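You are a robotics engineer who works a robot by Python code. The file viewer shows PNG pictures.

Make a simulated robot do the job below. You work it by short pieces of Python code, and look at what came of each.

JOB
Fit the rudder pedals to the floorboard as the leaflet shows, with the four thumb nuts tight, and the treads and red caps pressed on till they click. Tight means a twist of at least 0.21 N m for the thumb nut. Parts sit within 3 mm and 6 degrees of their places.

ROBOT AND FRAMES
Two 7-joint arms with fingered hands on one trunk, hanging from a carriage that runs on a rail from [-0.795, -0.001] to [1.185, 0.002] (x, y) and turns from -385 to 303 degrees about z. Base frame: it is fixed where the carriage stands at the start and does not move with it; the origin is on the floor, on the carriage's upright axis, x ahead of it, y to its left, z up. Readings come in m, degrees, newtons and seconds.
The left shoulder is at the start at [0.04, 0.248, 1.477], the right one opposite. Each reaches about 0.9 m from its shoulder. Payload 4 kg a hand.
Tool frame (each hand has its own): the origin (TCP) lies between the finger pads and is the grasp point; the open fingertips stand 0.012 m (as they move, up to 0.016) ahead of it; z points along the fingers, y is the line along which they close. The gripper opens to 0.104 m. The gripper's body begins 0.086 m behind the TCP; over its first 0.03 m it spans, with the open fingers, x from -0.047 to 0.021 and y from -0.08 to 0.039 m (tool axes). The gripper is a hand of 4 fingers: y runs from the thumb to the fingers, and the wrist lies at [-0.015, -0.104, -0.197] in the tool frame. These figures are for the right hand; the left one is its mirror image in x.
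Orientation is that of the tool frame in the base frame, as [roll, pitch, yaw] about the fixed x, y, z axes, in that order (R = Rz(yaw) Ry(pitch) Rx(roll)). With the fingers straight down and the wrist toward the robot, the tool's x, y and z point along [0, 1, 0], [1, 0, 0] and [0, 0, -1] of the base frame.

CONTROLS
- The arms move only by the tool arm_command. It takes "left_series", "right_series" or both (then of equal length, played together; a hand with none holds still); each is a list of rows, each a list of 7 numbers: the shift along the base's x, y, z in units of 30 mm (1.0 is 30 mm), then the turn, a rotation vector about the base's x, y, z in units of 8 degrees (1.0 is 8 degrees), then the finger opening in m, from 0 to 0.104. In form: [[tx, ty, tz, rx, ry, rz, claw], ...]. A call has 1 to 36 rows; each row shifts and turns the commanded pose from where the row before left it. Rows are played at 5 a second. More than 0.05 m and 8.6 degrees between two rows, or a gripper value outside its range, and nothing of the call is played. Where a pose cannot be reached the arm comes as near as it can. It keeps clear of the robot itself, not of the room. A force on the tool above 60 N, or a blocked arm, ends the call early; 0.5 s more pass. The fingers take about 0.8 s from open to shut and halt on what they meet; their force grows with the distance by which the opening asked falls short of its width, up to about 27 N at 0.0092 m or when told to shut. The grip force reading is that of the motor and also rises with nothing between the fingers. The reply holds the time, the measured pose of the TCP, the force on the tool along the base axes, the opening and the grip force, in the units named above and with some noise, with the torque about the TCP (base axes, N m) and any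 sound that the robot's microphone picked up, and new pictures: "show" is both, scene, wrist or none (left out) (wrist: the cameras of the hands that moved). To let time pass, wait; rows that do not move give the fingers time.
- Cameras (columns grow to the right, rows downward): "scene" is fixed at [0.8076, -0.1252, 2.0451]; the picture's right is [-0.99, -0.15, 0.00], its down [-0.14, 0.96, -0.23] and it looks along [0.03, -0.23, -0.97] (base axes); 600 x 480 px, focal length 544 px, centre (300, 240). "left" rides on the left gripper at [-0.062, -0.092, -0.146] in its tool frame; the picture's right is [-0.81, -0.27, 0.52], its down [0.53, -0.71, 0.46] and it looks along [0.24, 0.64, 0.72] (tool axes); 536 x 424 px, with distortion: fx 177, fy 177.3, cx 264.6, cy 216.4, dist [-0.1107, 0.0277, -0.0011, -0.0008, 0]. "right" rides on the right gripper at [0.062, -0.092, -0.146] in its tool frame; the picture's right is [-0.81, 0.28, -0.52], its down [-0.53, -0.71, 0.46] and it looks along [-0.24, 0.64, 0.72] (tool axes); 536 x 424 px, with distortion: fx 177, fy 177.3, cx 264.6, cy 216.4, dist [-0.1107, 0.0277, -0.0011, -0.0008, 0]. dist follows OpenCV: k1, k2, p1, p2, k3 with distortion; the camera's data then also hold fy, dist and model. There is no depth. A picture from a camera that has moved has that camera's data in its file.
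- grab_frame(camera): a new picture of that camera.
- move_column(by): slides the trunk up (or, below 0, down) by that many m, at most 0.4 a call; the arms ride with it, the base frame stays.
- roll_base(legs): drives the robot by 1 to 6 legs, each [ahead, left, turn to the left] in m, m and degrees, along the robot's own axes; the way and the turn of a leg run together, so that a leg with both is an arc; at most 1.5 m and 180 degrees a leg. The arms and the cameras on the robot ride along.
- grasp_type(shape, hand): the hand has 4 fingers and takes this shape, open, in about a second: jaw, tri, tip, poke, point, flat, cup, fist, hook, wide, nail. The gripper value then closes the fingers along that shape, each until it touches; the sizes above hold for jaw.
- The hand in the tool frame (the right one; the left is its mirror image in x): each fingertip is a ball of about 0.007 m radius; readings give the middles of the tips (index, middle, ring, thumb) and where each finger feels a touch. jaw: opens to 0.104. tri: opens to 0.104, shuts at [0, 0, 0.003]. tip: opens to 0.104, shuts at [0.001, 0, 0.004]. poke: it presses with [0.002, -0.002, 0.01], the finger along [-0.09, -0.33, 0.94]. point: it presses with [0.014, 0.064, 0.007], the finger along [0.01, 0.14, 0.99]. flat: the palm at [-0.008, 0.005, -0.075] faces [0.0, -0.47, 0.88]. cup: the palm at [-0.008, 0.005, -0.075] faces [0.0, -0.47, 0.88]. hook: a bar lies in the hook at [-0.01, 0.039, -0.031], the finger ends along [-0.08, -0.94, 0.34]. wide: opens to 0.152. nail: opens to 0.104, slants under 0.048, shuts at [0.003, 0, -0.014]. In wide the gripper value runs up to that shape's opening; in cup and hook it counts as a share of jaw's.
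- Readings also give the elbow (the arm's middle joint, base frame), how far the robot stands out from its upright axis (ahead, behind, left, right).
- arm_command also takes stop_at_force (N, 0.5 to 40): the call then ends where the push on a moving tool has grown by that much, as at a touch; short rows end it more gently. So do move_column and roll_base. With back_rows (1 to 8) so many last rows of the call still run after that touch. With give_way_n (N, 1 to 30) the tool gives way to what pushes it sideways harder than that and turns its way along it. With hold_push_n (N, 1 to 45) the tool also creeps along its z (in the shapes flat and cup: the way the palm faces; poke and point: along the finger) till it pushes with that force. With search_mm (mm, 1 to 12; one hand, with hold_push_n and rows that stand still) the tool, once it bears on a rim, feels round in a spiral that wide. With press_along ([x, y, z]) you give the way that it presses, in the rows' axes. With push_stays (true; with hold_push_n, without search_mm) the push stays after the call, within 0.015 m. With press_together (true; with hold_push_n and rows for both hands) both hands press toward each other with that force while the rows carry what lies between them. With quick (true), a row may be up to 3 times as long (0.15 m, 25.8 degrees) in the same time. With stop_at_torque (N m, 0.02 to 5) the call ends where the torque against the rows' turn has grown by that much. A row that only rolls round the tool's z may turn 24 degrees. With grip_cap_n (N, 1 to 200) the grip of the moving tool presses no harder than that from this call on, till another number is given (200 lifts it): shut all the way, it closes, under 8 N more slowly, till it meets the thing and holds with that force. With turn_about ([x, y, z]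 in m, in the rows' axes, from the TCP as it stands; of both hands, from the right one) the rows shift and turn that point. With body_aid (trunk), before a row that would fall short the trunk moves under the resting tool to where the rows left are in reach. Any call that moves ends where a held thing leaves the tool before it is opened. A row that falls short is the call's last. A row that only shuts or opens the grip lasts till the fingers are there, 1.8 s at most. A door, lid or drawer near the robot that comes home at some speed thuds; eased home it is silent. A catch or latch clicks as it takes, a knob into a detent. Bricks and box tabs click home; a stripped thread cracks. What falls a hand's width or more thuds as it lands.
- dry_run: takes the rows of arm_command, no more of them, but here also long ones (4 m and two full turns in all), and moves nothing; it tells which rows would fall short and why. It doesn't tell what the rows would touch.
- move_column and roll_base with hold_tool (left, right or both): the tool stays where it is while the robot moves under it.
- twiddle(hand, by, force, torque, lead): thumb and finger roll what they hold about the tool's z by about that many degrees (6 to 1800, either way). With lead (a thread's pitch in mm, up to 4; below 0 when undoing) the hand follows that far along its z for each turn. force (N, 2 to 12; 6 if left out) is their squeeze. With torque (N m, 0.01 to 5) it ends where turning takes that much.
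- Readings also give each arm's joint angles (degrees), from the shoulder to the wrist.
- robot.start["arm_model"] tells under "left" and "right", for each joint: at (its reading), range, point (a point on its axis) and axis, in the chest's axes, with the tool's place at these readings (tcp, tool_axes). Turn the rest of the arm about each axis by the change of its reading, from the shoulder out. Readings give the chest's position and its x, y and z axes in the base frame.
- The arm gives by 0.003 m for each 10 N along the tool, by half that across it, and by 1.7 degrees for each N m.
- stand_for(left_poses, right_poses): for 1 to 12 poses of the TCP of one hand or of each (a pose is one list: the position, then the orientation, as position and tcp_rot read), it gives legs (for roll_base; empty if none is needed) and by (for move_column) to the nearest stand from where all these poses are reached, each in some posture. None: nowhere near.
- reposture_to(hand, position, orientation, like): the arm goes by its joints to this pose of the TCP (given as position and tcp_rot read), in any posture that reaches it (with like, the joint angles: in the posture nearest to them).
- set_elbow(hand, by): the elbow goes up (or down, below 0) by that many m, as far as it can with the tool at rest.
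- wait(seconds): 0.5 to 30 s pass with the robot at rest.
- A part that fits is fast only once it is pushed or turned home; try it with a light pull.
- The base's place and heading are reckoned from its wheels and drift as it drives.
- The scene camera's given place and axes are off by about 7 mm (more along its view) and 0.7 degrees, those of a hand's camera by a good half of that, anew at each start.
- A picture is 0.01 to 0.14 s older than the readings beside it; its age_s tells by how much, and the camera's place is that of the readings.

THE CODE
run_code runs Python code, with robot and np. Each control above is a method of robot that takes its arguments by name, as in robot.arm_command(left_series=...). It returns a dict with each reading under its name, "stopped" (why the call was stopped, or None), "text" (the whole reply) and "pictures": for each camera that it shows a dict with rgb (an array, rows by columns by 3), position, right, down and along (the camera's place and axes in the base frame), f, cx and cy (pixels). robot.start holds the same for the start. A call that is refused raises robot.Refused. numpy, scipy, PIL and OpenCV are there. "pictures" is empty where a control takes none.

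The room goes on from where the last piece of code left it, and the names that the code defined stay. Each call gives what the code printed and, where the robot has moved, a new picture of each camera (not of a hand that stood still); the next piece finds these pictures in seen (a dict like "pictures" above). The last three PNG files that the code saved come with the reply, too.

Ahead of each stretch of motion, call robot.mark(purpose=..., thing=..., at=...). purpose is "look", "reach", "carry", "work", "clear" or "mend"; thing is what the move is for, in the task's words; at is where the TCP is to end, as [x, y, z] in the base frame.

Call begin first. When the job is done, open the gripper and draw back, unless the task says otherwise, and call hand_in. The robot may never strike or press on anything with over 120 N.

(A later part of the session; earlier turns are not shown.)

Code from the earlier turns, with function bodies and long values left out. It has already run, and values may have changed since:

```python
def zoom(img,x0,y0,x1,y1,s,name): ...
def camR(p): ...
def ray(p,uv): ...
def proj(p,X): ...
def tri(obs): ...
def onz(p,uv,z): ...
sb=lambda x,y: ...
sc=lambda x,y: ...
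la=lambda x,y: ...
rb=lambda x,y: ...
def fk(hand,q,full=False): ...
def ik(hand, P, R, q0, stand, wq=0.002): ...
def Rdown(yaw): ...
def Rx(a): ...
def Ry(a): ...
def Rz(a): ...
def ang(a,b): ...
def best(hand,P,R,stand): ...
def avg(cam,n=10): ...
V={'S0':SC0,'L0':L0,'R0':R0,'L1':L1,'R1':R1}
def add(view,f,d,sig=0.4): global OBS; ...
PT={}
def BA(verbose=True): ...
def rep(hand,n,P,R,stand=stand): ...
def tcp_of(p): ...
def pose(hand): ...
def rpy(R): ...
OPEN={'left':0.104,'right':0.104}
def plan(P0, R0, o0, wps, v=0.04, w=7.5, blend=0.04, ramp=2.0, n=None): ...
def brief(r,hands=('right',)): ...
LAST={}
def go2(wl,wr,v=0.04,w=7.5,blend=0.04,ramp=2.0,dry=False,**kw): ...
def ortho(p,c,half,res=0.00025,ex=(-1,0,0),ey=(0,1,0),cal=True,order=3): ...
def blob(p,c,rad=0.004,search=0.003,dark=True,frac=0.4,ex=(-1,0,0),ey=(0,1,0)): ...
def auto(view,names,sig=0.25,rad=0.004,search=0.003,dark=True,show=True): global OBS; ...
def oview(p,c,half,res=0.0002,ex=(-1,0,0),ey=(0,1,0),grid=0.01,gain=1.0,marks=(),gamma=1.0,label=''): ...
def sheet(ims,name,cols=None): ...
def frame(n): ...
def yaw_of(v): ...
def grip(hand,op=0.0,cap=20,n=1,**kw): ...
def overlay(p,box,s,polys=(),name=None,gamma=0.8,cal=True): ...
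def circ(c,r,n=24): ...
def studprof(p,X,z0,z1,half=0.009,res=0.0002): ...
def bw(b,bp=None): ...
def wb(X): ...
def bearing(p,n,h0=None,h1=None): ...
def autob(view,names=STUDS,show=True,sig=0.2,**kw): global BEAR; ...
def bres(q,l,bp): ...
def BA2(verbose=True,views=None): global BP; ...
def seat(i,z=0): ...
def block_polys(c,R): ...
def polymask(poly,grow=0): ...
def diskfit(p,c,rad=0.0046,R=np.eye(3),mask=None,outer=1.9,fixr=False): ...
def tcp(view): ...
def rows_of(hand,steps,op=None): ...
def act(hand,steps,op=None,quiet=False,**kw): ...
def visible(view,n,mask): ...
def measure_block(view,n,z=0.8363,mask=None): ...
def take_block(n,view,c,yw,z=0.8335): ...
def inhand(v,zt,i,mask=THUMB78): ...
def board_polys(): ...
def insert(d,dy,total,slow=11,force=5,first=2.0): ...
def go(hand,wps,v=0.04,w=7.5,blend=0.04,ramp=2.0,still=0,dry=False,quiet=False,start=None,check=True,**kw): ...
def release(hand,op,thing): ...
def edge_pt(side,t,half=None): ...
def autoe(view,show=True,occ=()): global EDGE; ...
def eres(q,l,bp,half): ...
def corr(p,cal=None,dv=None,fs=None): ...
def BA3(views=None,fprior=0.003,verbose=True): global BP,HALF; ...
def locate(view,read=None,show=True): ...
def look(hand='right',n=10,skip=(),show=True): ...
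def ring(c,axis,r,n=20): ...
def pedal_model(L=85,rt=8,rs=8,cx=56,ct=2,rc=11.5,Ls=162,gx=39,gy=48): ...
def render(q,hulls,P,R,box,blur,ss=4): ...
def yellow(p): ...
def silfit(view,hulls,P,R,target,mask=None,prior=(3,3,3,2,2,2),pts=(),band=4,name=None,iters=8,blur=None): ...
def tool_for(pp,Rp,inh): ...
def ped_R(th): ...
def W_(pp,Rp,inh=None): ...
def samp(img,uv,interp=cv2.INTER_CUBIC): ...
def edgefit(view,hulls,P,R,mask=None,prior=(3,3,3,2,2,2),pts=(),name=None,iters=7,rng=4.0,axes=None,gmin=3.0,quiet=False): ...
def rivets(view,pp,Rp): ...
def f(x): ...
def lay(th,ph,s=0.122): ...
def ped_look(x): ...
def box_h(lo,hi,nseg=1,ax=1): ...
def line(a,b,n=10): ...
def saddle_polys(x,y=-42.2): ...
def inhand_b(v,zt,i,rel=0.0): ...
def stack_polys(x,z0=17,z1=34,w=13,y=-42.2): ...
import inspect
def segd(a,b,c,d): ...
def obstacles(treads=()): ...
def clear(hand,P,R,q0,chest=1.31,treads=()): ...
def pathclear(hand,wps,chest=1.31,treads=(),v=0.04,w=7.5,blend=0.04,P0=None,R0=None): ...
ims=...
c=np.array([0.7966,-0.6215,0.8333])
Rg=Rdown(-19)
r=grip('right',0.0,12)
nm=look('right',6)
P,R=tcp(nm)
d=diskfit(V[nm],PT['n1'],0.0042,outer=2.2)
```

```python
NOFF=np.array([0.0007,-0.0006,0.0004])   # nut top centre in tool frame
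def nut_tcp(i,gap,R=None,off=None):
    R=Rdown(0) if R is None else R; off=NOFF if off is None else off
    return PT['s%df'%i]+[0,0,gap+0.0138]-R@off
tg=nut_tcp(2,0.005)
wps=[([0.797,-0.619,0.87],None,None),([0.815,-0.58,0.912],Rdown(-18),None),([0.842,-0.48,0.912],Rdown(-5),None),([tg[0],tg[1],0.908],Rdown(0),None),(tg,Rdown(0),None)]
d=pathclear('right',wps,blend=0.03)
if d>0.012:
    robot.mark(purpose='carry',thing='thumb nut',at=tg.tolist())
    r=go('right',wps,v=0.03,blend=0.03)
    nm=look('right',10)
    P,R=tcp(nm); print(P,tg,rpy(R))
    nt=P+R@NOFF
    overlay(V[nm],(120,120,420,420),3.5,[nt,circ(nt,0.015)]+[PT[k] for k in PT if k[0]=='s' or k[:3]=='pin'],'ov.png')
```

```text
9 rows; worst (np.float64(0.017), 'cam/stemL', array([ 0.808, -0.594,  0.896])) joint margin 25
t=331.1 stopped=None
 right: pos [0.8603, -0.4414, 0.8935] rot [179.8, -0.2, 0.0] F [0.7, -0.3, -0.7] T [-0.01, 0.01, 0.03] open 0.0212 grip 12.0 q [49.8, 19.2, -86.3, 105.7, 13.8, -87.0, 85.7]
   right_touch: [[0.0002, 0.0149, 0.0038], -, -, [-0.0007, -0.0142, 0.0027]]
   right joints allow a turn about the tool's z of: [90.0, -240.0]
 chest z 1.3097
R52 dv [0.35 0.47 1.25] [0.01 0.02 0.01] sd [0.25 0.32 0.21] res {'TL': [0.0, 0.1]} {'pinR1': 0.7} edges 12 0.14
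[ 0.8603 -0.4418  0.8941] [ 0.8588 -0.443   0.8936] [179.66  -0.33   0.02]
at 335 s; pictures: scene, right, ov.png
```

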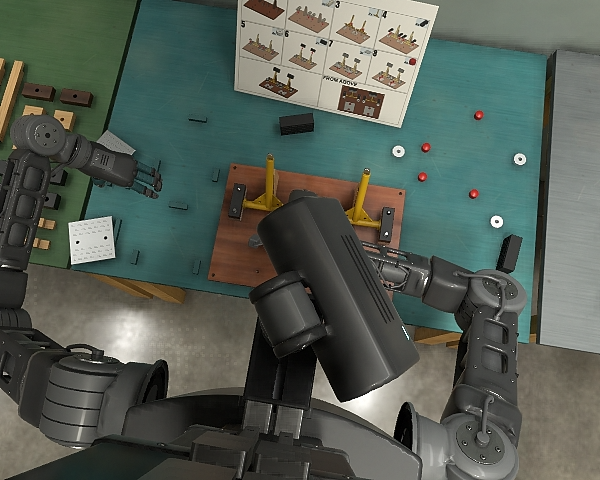

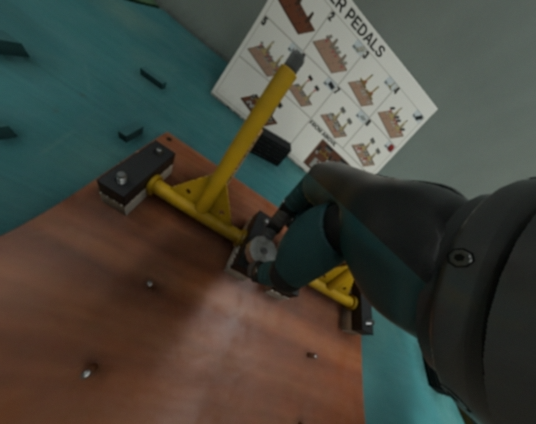

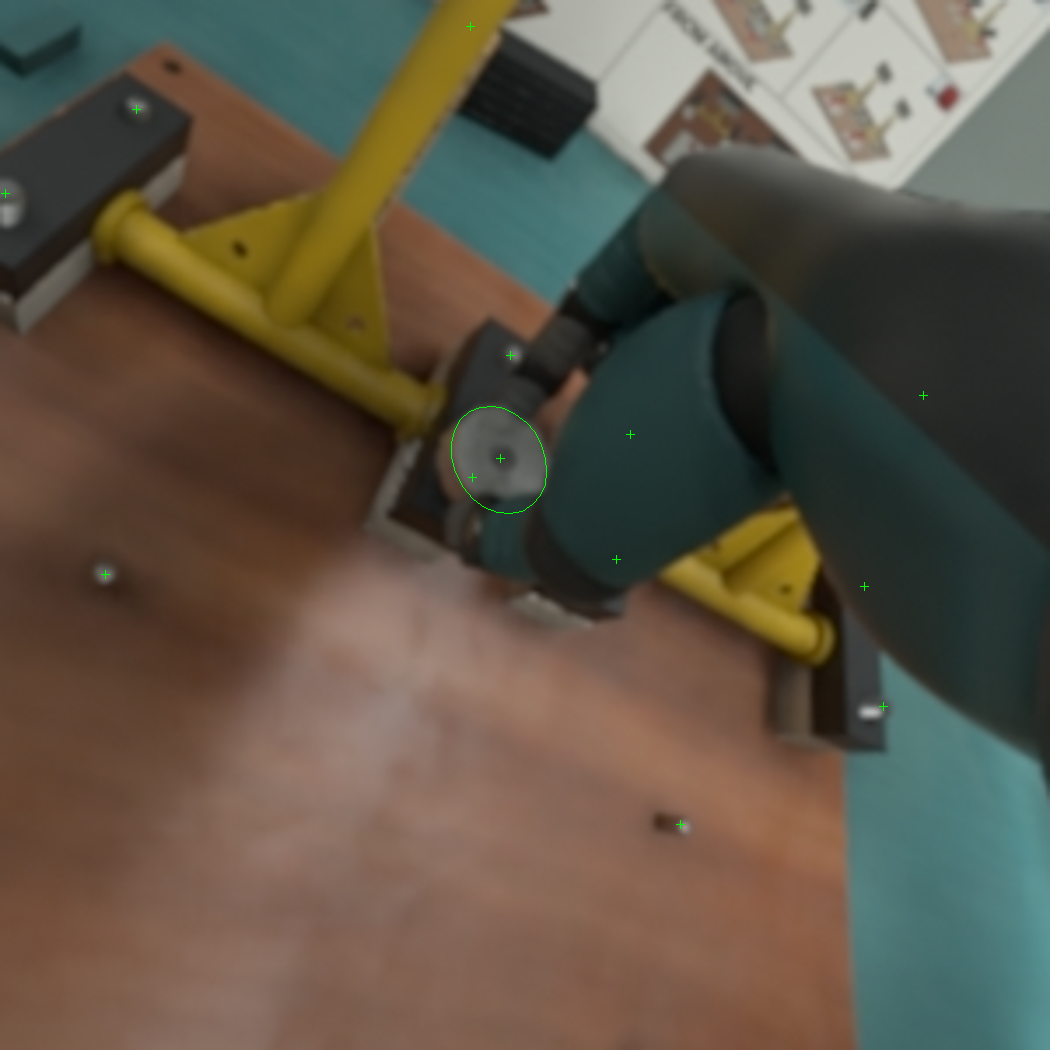

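```python
def nutview(k,off=None,s=9):
    P,R=tcp(k); off=NOFF if off is None else off
    cs=[(circ(off+[0,0,dz],r_)@R.T+P) for dz,r_ in ((0,0.015),(0,0.004),(0.010,0.015))]
    p=dict(V[k]); p['rgb']=np.clip(V[k]['rgb']*1.7,0,255)
    return overlay(p,(232,222,292,282),s,cs[:2]+[cs[2][::1]]),overlay(p,(232,222,292,282),s)
a,b=nutview('R51'); c_,d_=nutview('R52')
sheet([a,c_,b,d_],'sh.png',2)
for k in ('R51','R52'):
    P,R=tcp(k); d=diskfit(V[k],P+R@NOFF,0.0035,R=R,outer=2.3); print(k,(R.T@(d[0]-P)*1000).round(2),d[1:])
print(LAST['r']['right_fingertips'])
```

```text
R51 [ 0.75 -0.9   0.4 ] (np.float64(4.819776474813201), np.float64(-24.529735400862585), np.float64(0.1670237969222211))
R52 [ 0.02 -0.24  0.4 ] (np.float64(7.468615424644437), np.float64(-31.0732442836781), np.float64(0.12095497615138426))
[[0.0002, 0.0177, 0.0046], [-0.0071, -0.0021, -0.0587], [-0.0249, -0.0039, -0.0655], [-0.0016, -0.0191, 0.0033]]
at 335 s; pictures: sh.png
```

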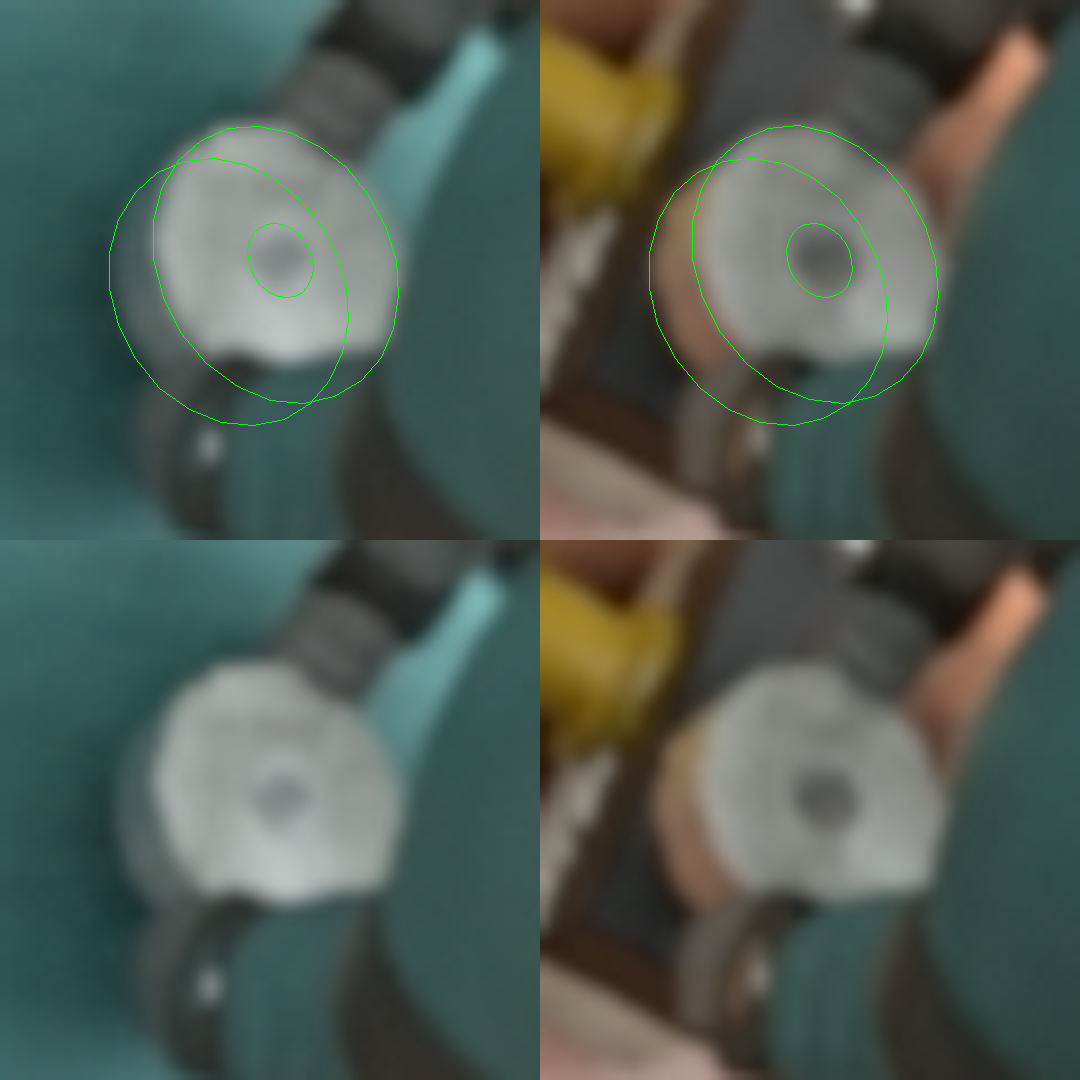

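```python
NOFF=np.array([0.0001,-0.0004,0.0004])
t1=nut_tcp(2,0.002); t2=nut_tcp(2,-0.006)
robot.mark(purpose='carry',thing='thumb nut',at=nut_tcp(2,0).tolist())
r=go('right',[(t1,Rdown(0),None),(t2,Rdown(0),None)],v=0.0015,w=1,ramp=1,blend=0.001,start='R52',stop_at_force=3)
print(nut_tcp(2,0), r['right_fingertips'])
nm=look('right',6); print(tcp(nm)[0],rpy(tcp(nm)[1]))
a,b=nutview(nm); sheet([a,b],'sh.png')
```

```text
t=338.1 stopped=stopped in row 7 (right hand): the force on the tool changed by as much as was asked; the commanded pose now lies on the row's line, as far along as the tool got
 right: pos [0.8589, -0.4425, 0.8878] rot [-180.0, 0.3, 0.0] F [0.2, 1.0, 1.3] T [0.01, 0.0, -0.01] open 0.0212 grip 11.7 q [49.5, 19.0, -86.3, 104.7, 13.9, -86.8, 85.3]
   right_touch: [[0.0008, 0.0137, 0.0038], -, -, [0.0001, -0.0142, 0.0038]]
   right joints allow a turn about the tool's z of: [100.0, -240.0]
   stopped in row 7 (right hand): the force on the tool changed by as much as was asked; the commanded pose now lies on the row's line, as far along as the tool got
 chest z 1.3097
[ 0.8594 -0.4428  0.8886] [[0.0002, 0.0177, 0.0046], [-0.0071, -0.0021, -0.0587], [-0.0249, -0.0039, -0.0655], [0.0006, -0.0196, 0.003]]
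R53 dv [ 0.41 -0.93 -0.18] [-0.   -0.02 -0.02] sd [0.26 0.29 0.19] res {'TL': [0.3, 0.3]} {'pinR1': -0.0} edges 12 0.15
[ 0.8592 -0.4426  0.8883] [-179.89    0.29    0.09]
at 341 s; pictures: scene, right, sh.png
```

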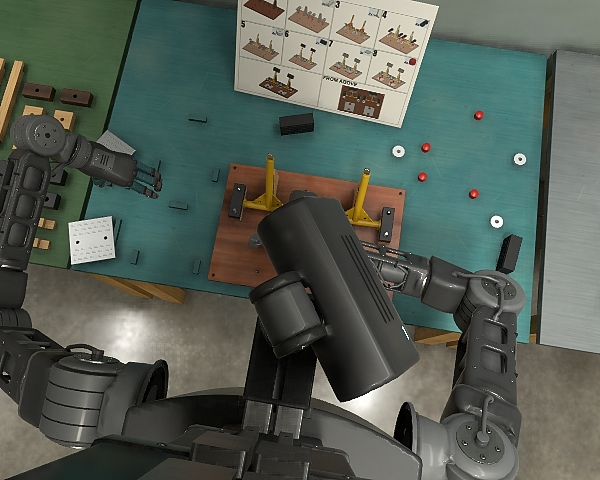

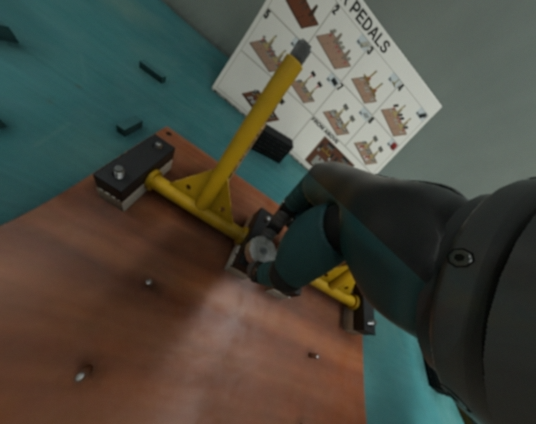

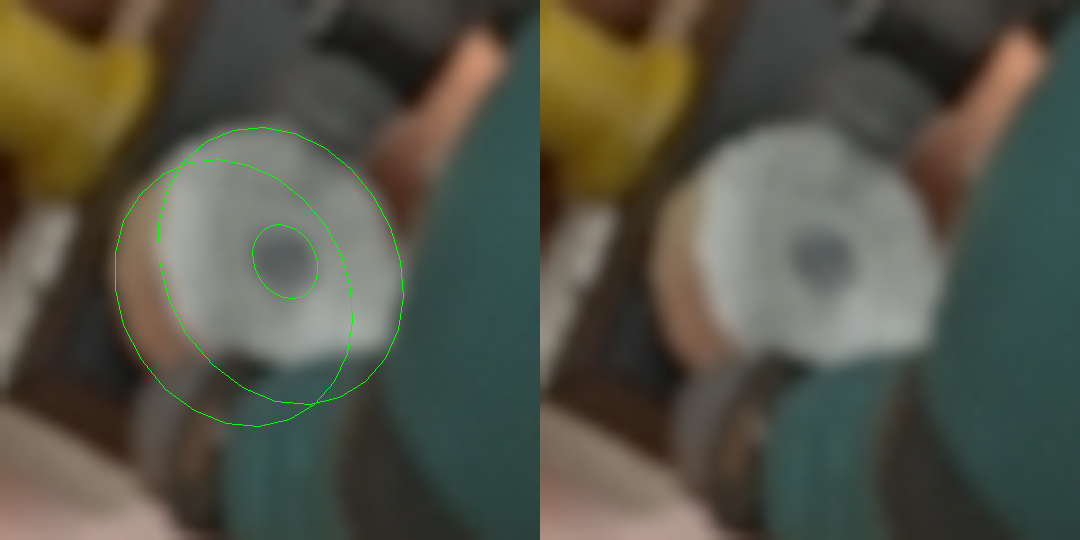

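```python
robot.mark(purpose='work',thing='thumb nut',at=nut_tcp(2,-0.008).tolist())
r=robot.twiddle(hand='right',by=400,force=6,torque=0.26,lead=1.25); LAST['r']=r; brief(r); print(r['right_fingertips']); print([k for k in r])
nm=look('right',6); print(tcp(nm)[0],rpy(tcp(nm)[1]))
a,b=nutview(nm); sheet([a,b],'sh.png')
```

```text
t=363.8 stopped=None
 right: pos [0.8585, -0.443, 0.8882] rot [-180.0, 0.3, 0.0] F [-0.2, 0.5, -0.2] T [-0.01, 0.02, 0.02] open 0.0227 grip 0.1 q [49.5, 19.0, -86.3, 104.6, 13.8, -86.6, 85.2]
   fingers rolled: 404.0
   strokes: 11
 chest z 1.3097
[[0.0073, 0.0213, 0.0046], [-0.0085, -0.0028, -0.0508], [-0.025, -0.006, -0.0596], [-0.0084, -0.0216, 0.0038]]
['stopped', 'text', 'time', 'left_position', 'left_tcp_rot', 'left_force', 'left_torque', 'left_opening', 'left_gripper_force', 'left_shape', 'left_fingertips', 'left_joint angles', 'left_elbow', 'right_position', 'right_tcp_rot', 'right_force', 'right_torque', 'right_opening', 'right_gripper_force', 'right_shape', 'right_fingertips', 'right_joint angles', 'right_elbow', 'trunk travel left (down, up)', 'robot x, y, heading', 'stands out', 'chest position', 'chest axes', 'fingers rolled', 'strokes', 'pictures']
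R54 dv [1.27 0.48 0.34] [ 0.   -0.03 -0.01] sd [0.28 0.3  0.2 ] res {'TL': [0.2, 0.2]} {'pinR1': -0.2} edges 12 0.13
[ 0.8587 -0.4433  0.8872] [-179.84    0.37    0.05]
at 367 s; pictures: scene, right, sh.png
```

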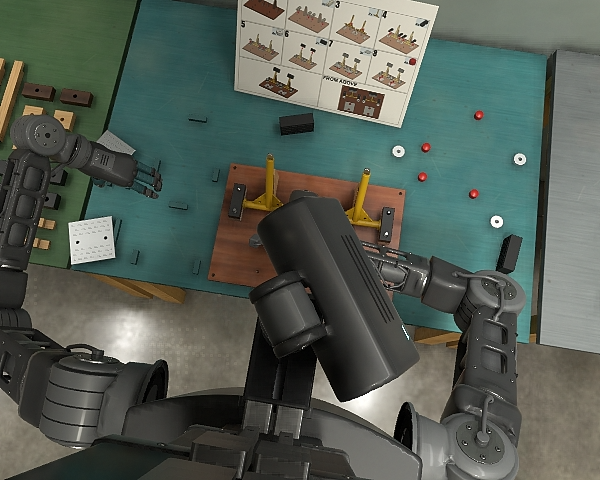

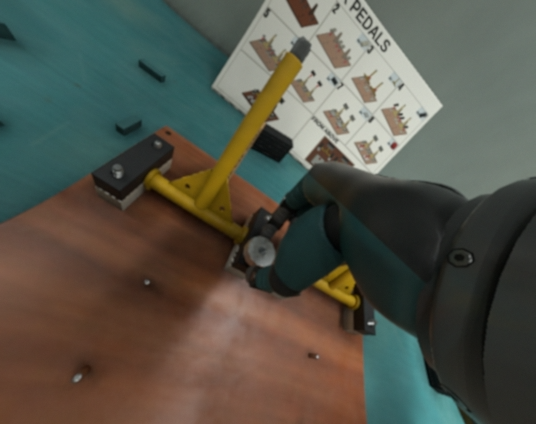

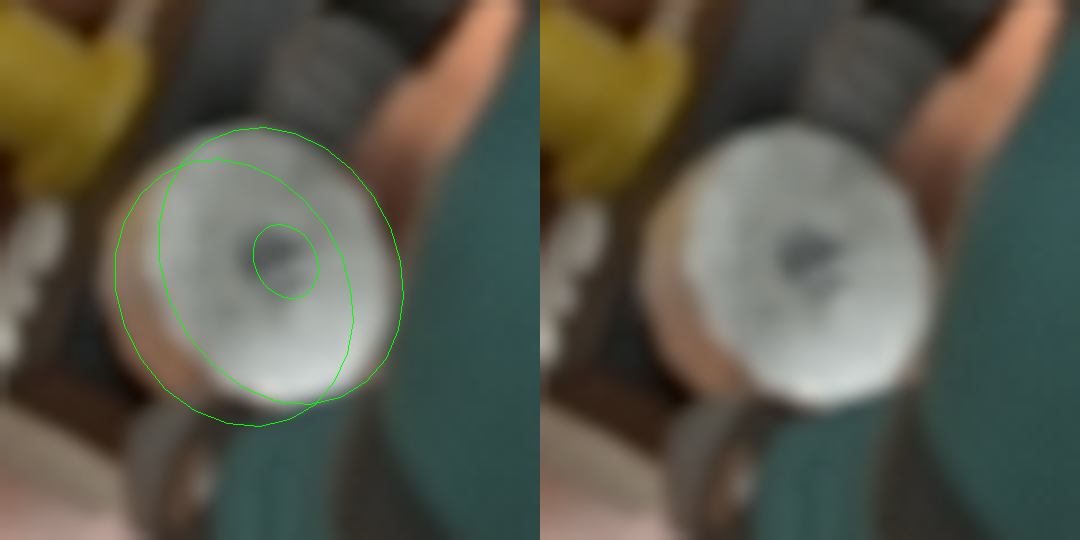

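```python
def nut_hulls(ph=0,r_=0.0152):
    a=np.radians(ph+30*np.arange(12)); t=np.stack([r_*np.cos(a),r_*np.sin(a),0*a],1)
    return [np.r_[t,t-[0,0,0.010]]]
def nutfit(k,i,z0,mask=None,name='nf.png',prior=(0.3,0.3,3,1,1,20)):
    best_=None
    P,R=edgefit(k,nut_hulls(0,0.0150),np.r_[PT['s%df'%i][:2],z0],np.eye(3),mask,prior,name=name,rng=2.5)
    print(k,'nut top',P.round(4),'board z',wb(P).round(1),rpy(R)); return P,R
thm=np.zeros((424,536),bool); thm[265:,:]=True; thm[:,277:]=True
nutfit('R54',2,0.8875,thm)
thm2=thm.copy(); thm2[259:]=True
nutfit('R53',2,0.8875,thm2,name='nf0.png')
```

```text
fit [ 0.77  0.17 -0.56 -0.29  0.39 -0.03] sd [0.15 0.21 0.39 0.77 0.71 1.08] mad 0.26 bias 0.26 n 69
R54 nut top [ 0.8603 -0.4423  0.8869] board z [ 28.8 -16.   56.3] [-0.29  0.39 -0.03]
fit [ 0.41 -0.07  0.59  0.63 -0.02 -2.09] sd [0.16 0.23 0.36 0.82 0.84 1.08] mad 0.22 bias 0.19 n 56
R53 nut top [ 0.8599 -0.4425  0.8881] board z [ 28.4 -16.3  57.5] [ 0.63 -0.01 -2.09]
at 367 s; pictures: nf.png, nf0.png
```

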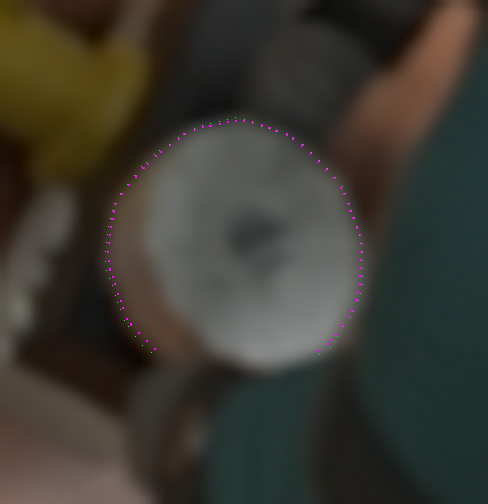

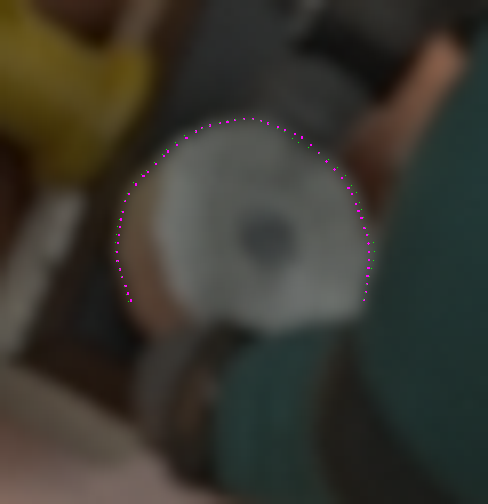

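```python
def twid(hand='right',by=1800,force=6,torque=0.27,lead=1.25):
    kw=dict(hand=hand,by=by,force=force,torque=torque)
    if lead: kw['lead']=lead
    r=robot.twiddle(**kw); LAST['r']=r; OPEN[hand]=r[hand+'_opening']; brief(r,(hand,)); print(r[hand+'_fingertips']); return r
r=twid()
nm=look('right',6); print(tcp(nm)[0]); Pn,Rn=nutfit(nm,2,tcp(nm)[0][2],thm)
```

```text
t=438.5 stopped=it turns too hard, or the strokes slip, at about 0.25 N m
 right: pos [0.8941, -0.4374, 0.8679] rot [-180.0, -1.5, -35.2] F [8.1, 2.7, 1.8] T [-0.03, 0.03, 0.09] open 0.0372 grip 0.0 q [30.9, -0.9, -69.5, 87.5, -8.6, -105.8, 98.6]
   left_mean force: [0.05, 0.07, 0.02]
   right_mean force: [4.98, 1.53, 1.28]
   right_touch: [[-0.0029, 0.0298, 0.002], -, -, -]
   fingers rolled: 938.0
   strokes: 20
   stopped: it turns too hard, or the strokes slip, at about 0.25 N m
 chest z 1.3089
[[-0.0004, 0.0242, 0.0037], [-0.0078, -0.0041, -0.0482], [-0.0251, -0.0071, -0.0559], [0.0004, -0.0268, 0.0026]]
R55 dv [ 0.45 -0.55 -0.15] [ 0.01 -0.02 -0.01] sd [0.15 0.2  0.16] res {'TL': [0.2, 0.2]} {'pinR2': 0.4} edges 23 0.17
[ 0.8942 -0.4374  0.8679]
fit [ 0.2  -0.15 -6.05  0.22 -0.14 10.48] sd [0.29 0.26 0.57 0.99 0.99 4.65] mad 0.72 bias 0.34 n 23
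R55 nut top [ 0.8597 -0.4426  0.8618] board z [ 28.2 -16.4  31.2] [ 0.21 -0.16 10.48]
at 441 s; pictures: scene, right, nf.png
```

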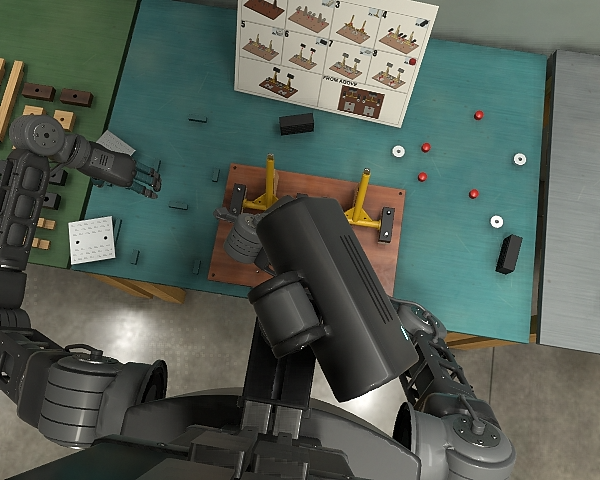

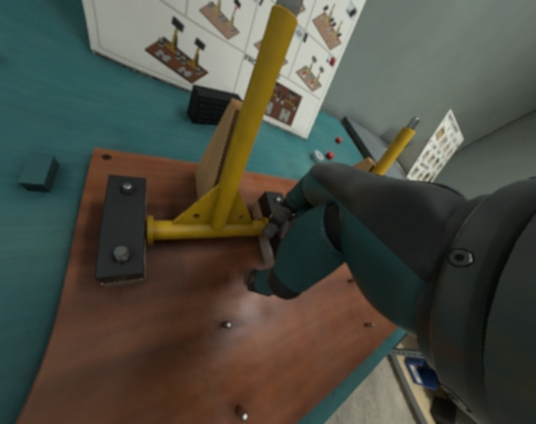

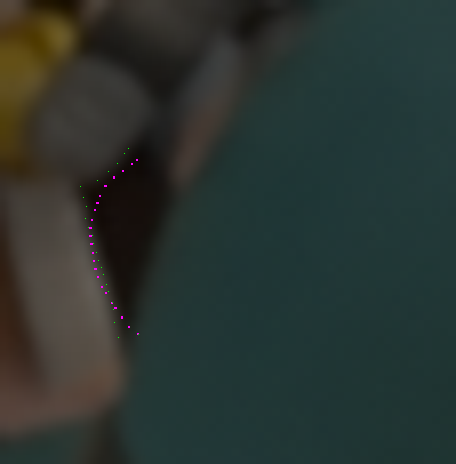

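```python
print(LAST['r']['text'])
nt=np.r_[PT['s2f'][:2],0.883]
p=dict(V['R55']); p['rgb']=np.clip(p['rgb']*1.5,0,255)
overlay(p,(170,140,370,330),5,[circ(nt,0.015),PT['s2b'],PT['s3b'],PT['s3f']],'ov.png')
overlay(p,(0,0,536,424),2.2,[PT[k] for k in PT if k[0] in 'nrs' or k[:3]=='pin'],'ov2.png')
```

```text
time: 438.5
left_position: [1.2201, -0.4283, 0.9596]
left_tcp_rot: [179.7, -0.1, -90.1]
left_force: [-0.5, 0.3, -0.5]
left_mean force: [0.05, 0.07, 0.02]
left_torque: [0.02, -0.02, 0.0]
left_opening: 0.0968
left_gripper_force: 0.1
left_shape: jaw
left_fingertips: [[-0.0068, 0.0578, 0.0026], [0.0109, 0.0596, 0.0039], [0.0272, 0.0593, 0.0006], [0.0005, -0.0597, 0.0007]]
left_joint angles: [6.6, 51.8, 0.1, 95.4, 89.9, -95.4, -80.7]
left_elbow: [1.3254, -0.0946, 1.1149]
right_position: [0.8941, -0.4374, 0.8679]
right_tcp_rot: [-180.0, -1.5, -35.2]
right_force: [8.1, 2.7, 1.8]
right_mean force: [4.98, 1.53, 1.28]
right_torque: [-0.03, 0.03, 0.09]
right_opening: 0.0372
right_gripper_force: 0.0
right_shape: tip
right_fingertips: [[-0.0004, 0.0242, 0.0037], [-0.0078, -0.0041, -0.0482], [-0.0251, -0.0071, -0.0559], [0.0004, -0.0268, 0.0026]]
right_touch: [[-0.0029, 0.0298, 0.002], -, -, -]
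right_joint angles: [30.9, -0.9, -69.5, 87.5, -8.6, -105.8, 98.6]
right_elbow: [0.6088, -0.2109, 1.0361]
trunk travel left (down, up): [-0.431, 0.332]
robot x, y, heading: [0.8261, -0.0018, -90.2]
stands out: [0.487, 0.094, 0.583, 0.311]
chest position: [0.8247, 0.002, 1.3089]
chest axes: [[-0.0026, -1.0, -0.0003], [1.0, -0.0026, 0.0012], [-0.0012, -0.0003, 1.0]]
fingers rolled: 938.0
strokes: 20
stopped: it turns too hard, or the strokes slip, at about 0.25 N m
at 441 s; pictures: ov.png, ov2.png
```

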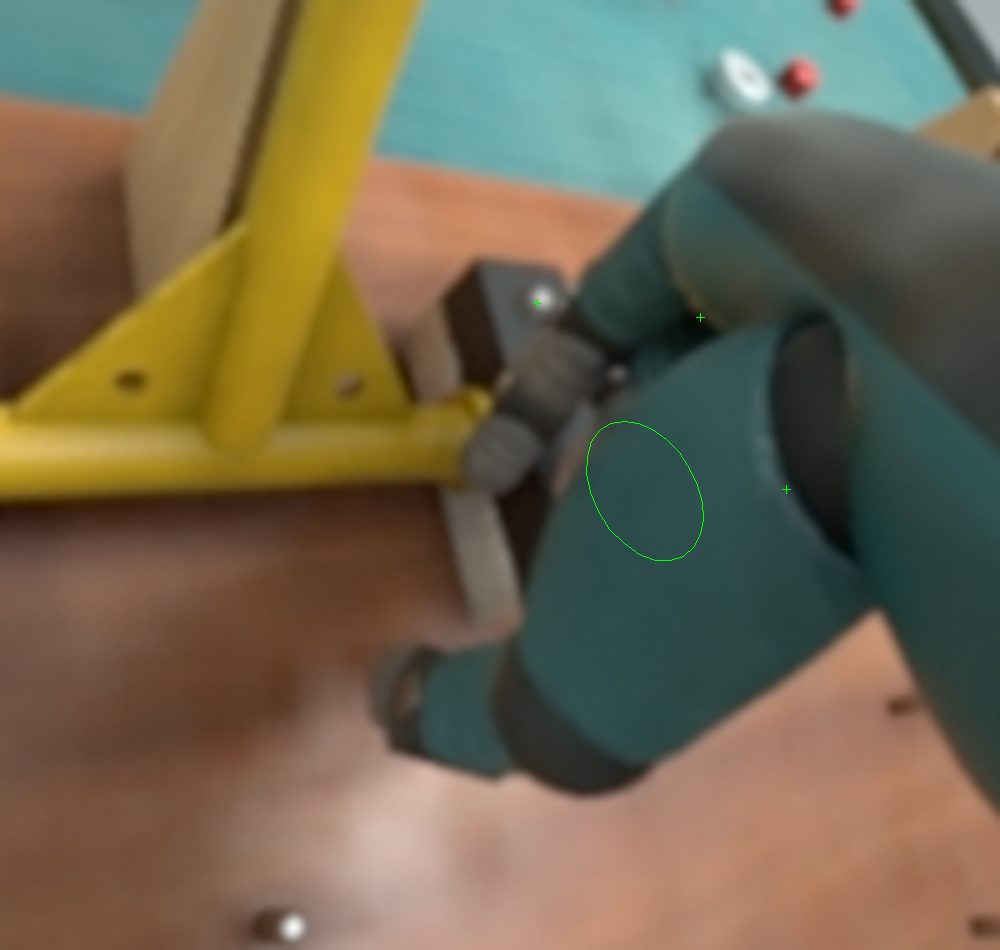

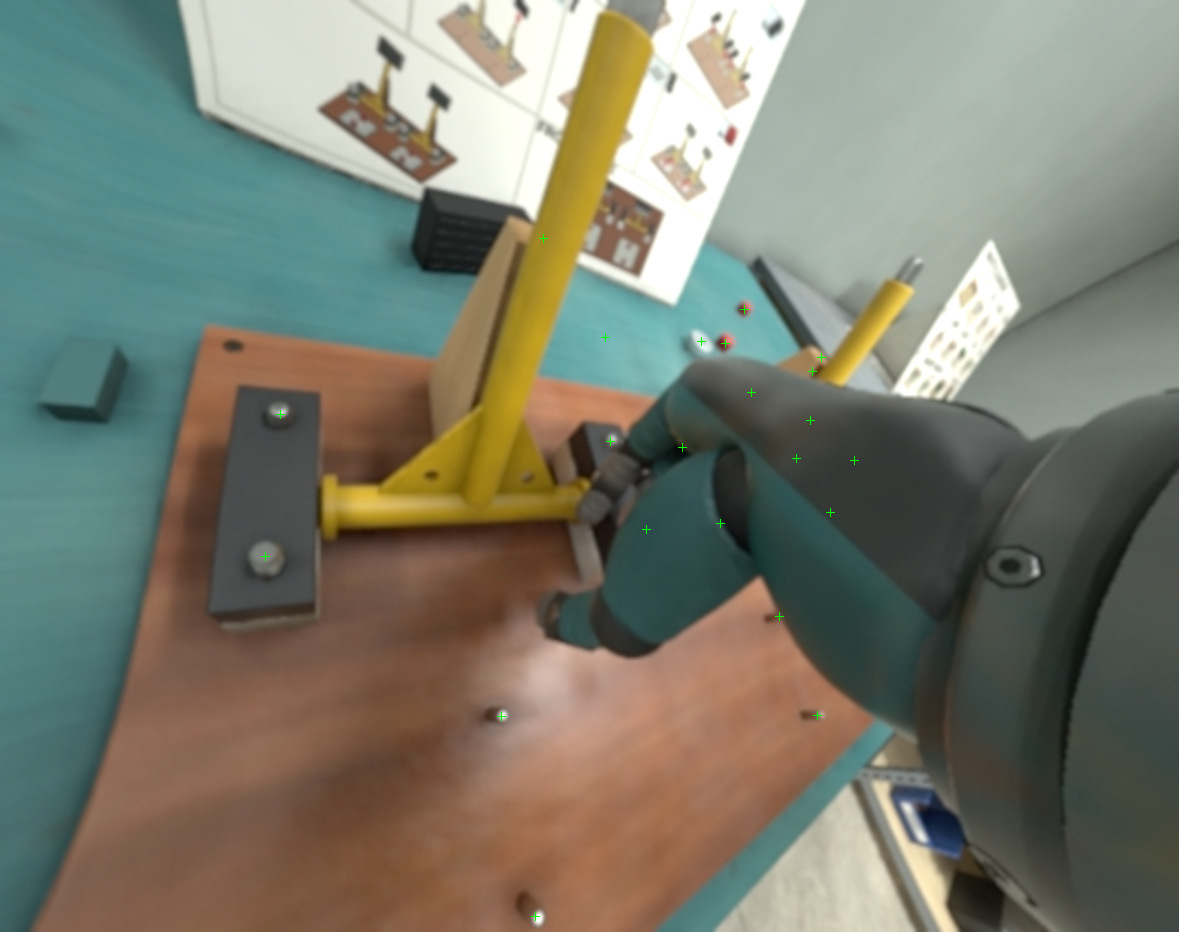

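```python
tg=np.r_[PT['s2f'][:2],0.902]
robot.mark(purpose='mend',thing='thumb nut',at=tg.tolist())
wps=[([0.8975,-0.435,0.872],None,0.037),([0.896,-0.434,0.903],None,0.037),(tg+[0,0,0.002],Rdown(0),0.05),(tg,Rdown(0),0.05)]
pathclear('right',wps,blend=0.008,v=0.015)
r=go('right',wps,v=0.015,w=6,blend=0.008)
nm=look('right',10); print(tcp(nm)[0]); 
p=dict(V[nm]); p['rgb']=np.clip(p['rgb']*1.5,0,255)
overlay(p,(190,200,310,320),8,[circ(np.r_[PT['s2f'][:2],0.880],0.015),PT['s2b']],'ov.png')
Pn,Rn=nutfit(nm,2,0.881,None)
```

```text
10 rows; worst (np.float64(0.035), 'fing/stemL', array([ 0.897, -0.435,  0.88 ])) joint margin 11
t=446.4 stopped=None
 right: pos [0.8534, -0.4446, 0.8994] rot [179.7, 0.4, -0.4] F [-0.5, 0.3, 0.8] T [0.03, -0.02, -0.03] open 0.0499 grip 0.1 q [35.4, 16.9, -71.0, 106.5, 3.5, -90.4, 71.7]
   right joints allow a turn about the tool's z of: [40.0, -240.0]
 chest z 1.3079
R56 dv [0.77 0.21 0.54] [0.01 0.   0.01] sd [0.25 0.29 0.2 ] res {'TL': [0.0, 0.2]} {'pinR1': 0.3} edges 12 0.12
[ 0.8536 -0.4445  0.9004]
fit [0.33 0.48 3.29 0.28 0.83 1.3 ] sd [0.16 0.21 0.43 0.88 0.75 1.32] mad 0.28 bias 0.28 n 84
R56 nut top [ 0.8599 -0.442   0.8843] board z [ 28.3 -15.7  53.7] [0.29 0.83 1.3 ]
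at 451 s; pictures: scene, right, ov.png, nf.png
```

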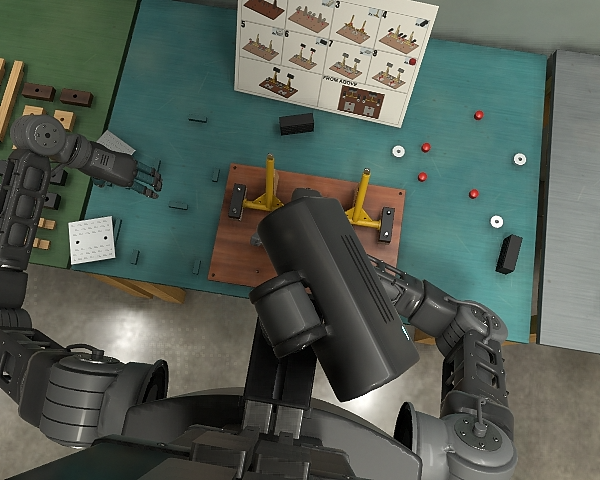

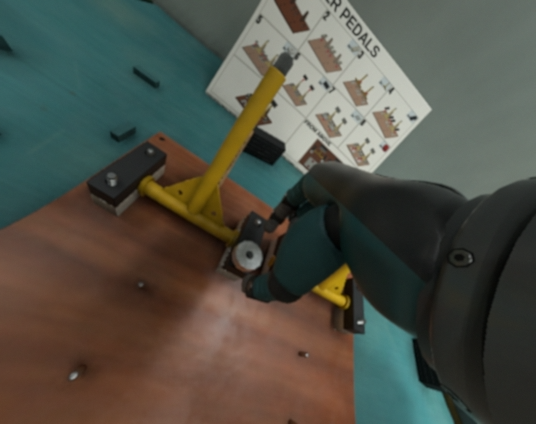

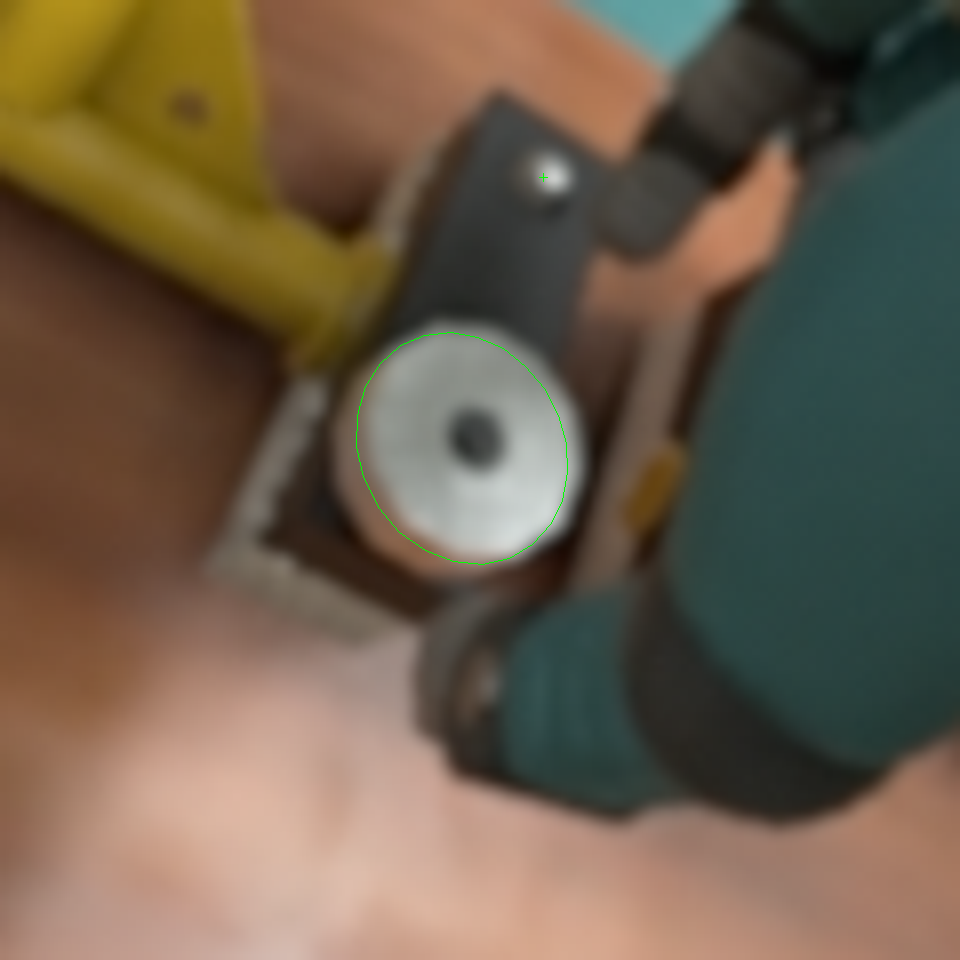

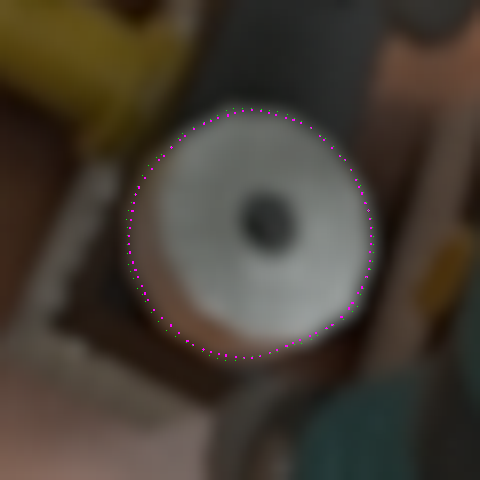

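```python
p=dict(V['R56']); p['rgb']=np.clip(p['rgb']*2.0,0,255)
def rect(x,y,hx,hy,z): return np.array([bw([x+a*hx,y+b*hy,z]) for a,b in ((1,1),(1,-1),(-1,-1),(-1,1),(1,1))])
ims=[]
ims.append(overlay(p,(205,200,295,295),9,[rect(28,-42.2,12,38,36),rect(28,-42.2,12,38,19)]))
ims.append(overlay(p,(205,200,295,295),9))
sheet(ims,'sh.png')
ims=[overlay(p,(75,130,185,225),8,[rect(172,-42.2,12,38,36),rect(172,-42.2,12,38,19),PT['s1f'],bw([172,-16.2,36])]),overlay(p,(75,130,185,225),8)]
sheet(ims,'sh2.png')
ims=[overlay(p,(320,270,390,345),10,[rect(-172,-42.2,12,38,36),PT['s4f'],bw([-172,-16.2,36])]),overlay(p,(320,270,390,345),10)]
sheet(ims,'sh3.png')
```

```text
at 451 s; pictures: sh.png, sh2.png, sh3.png
```

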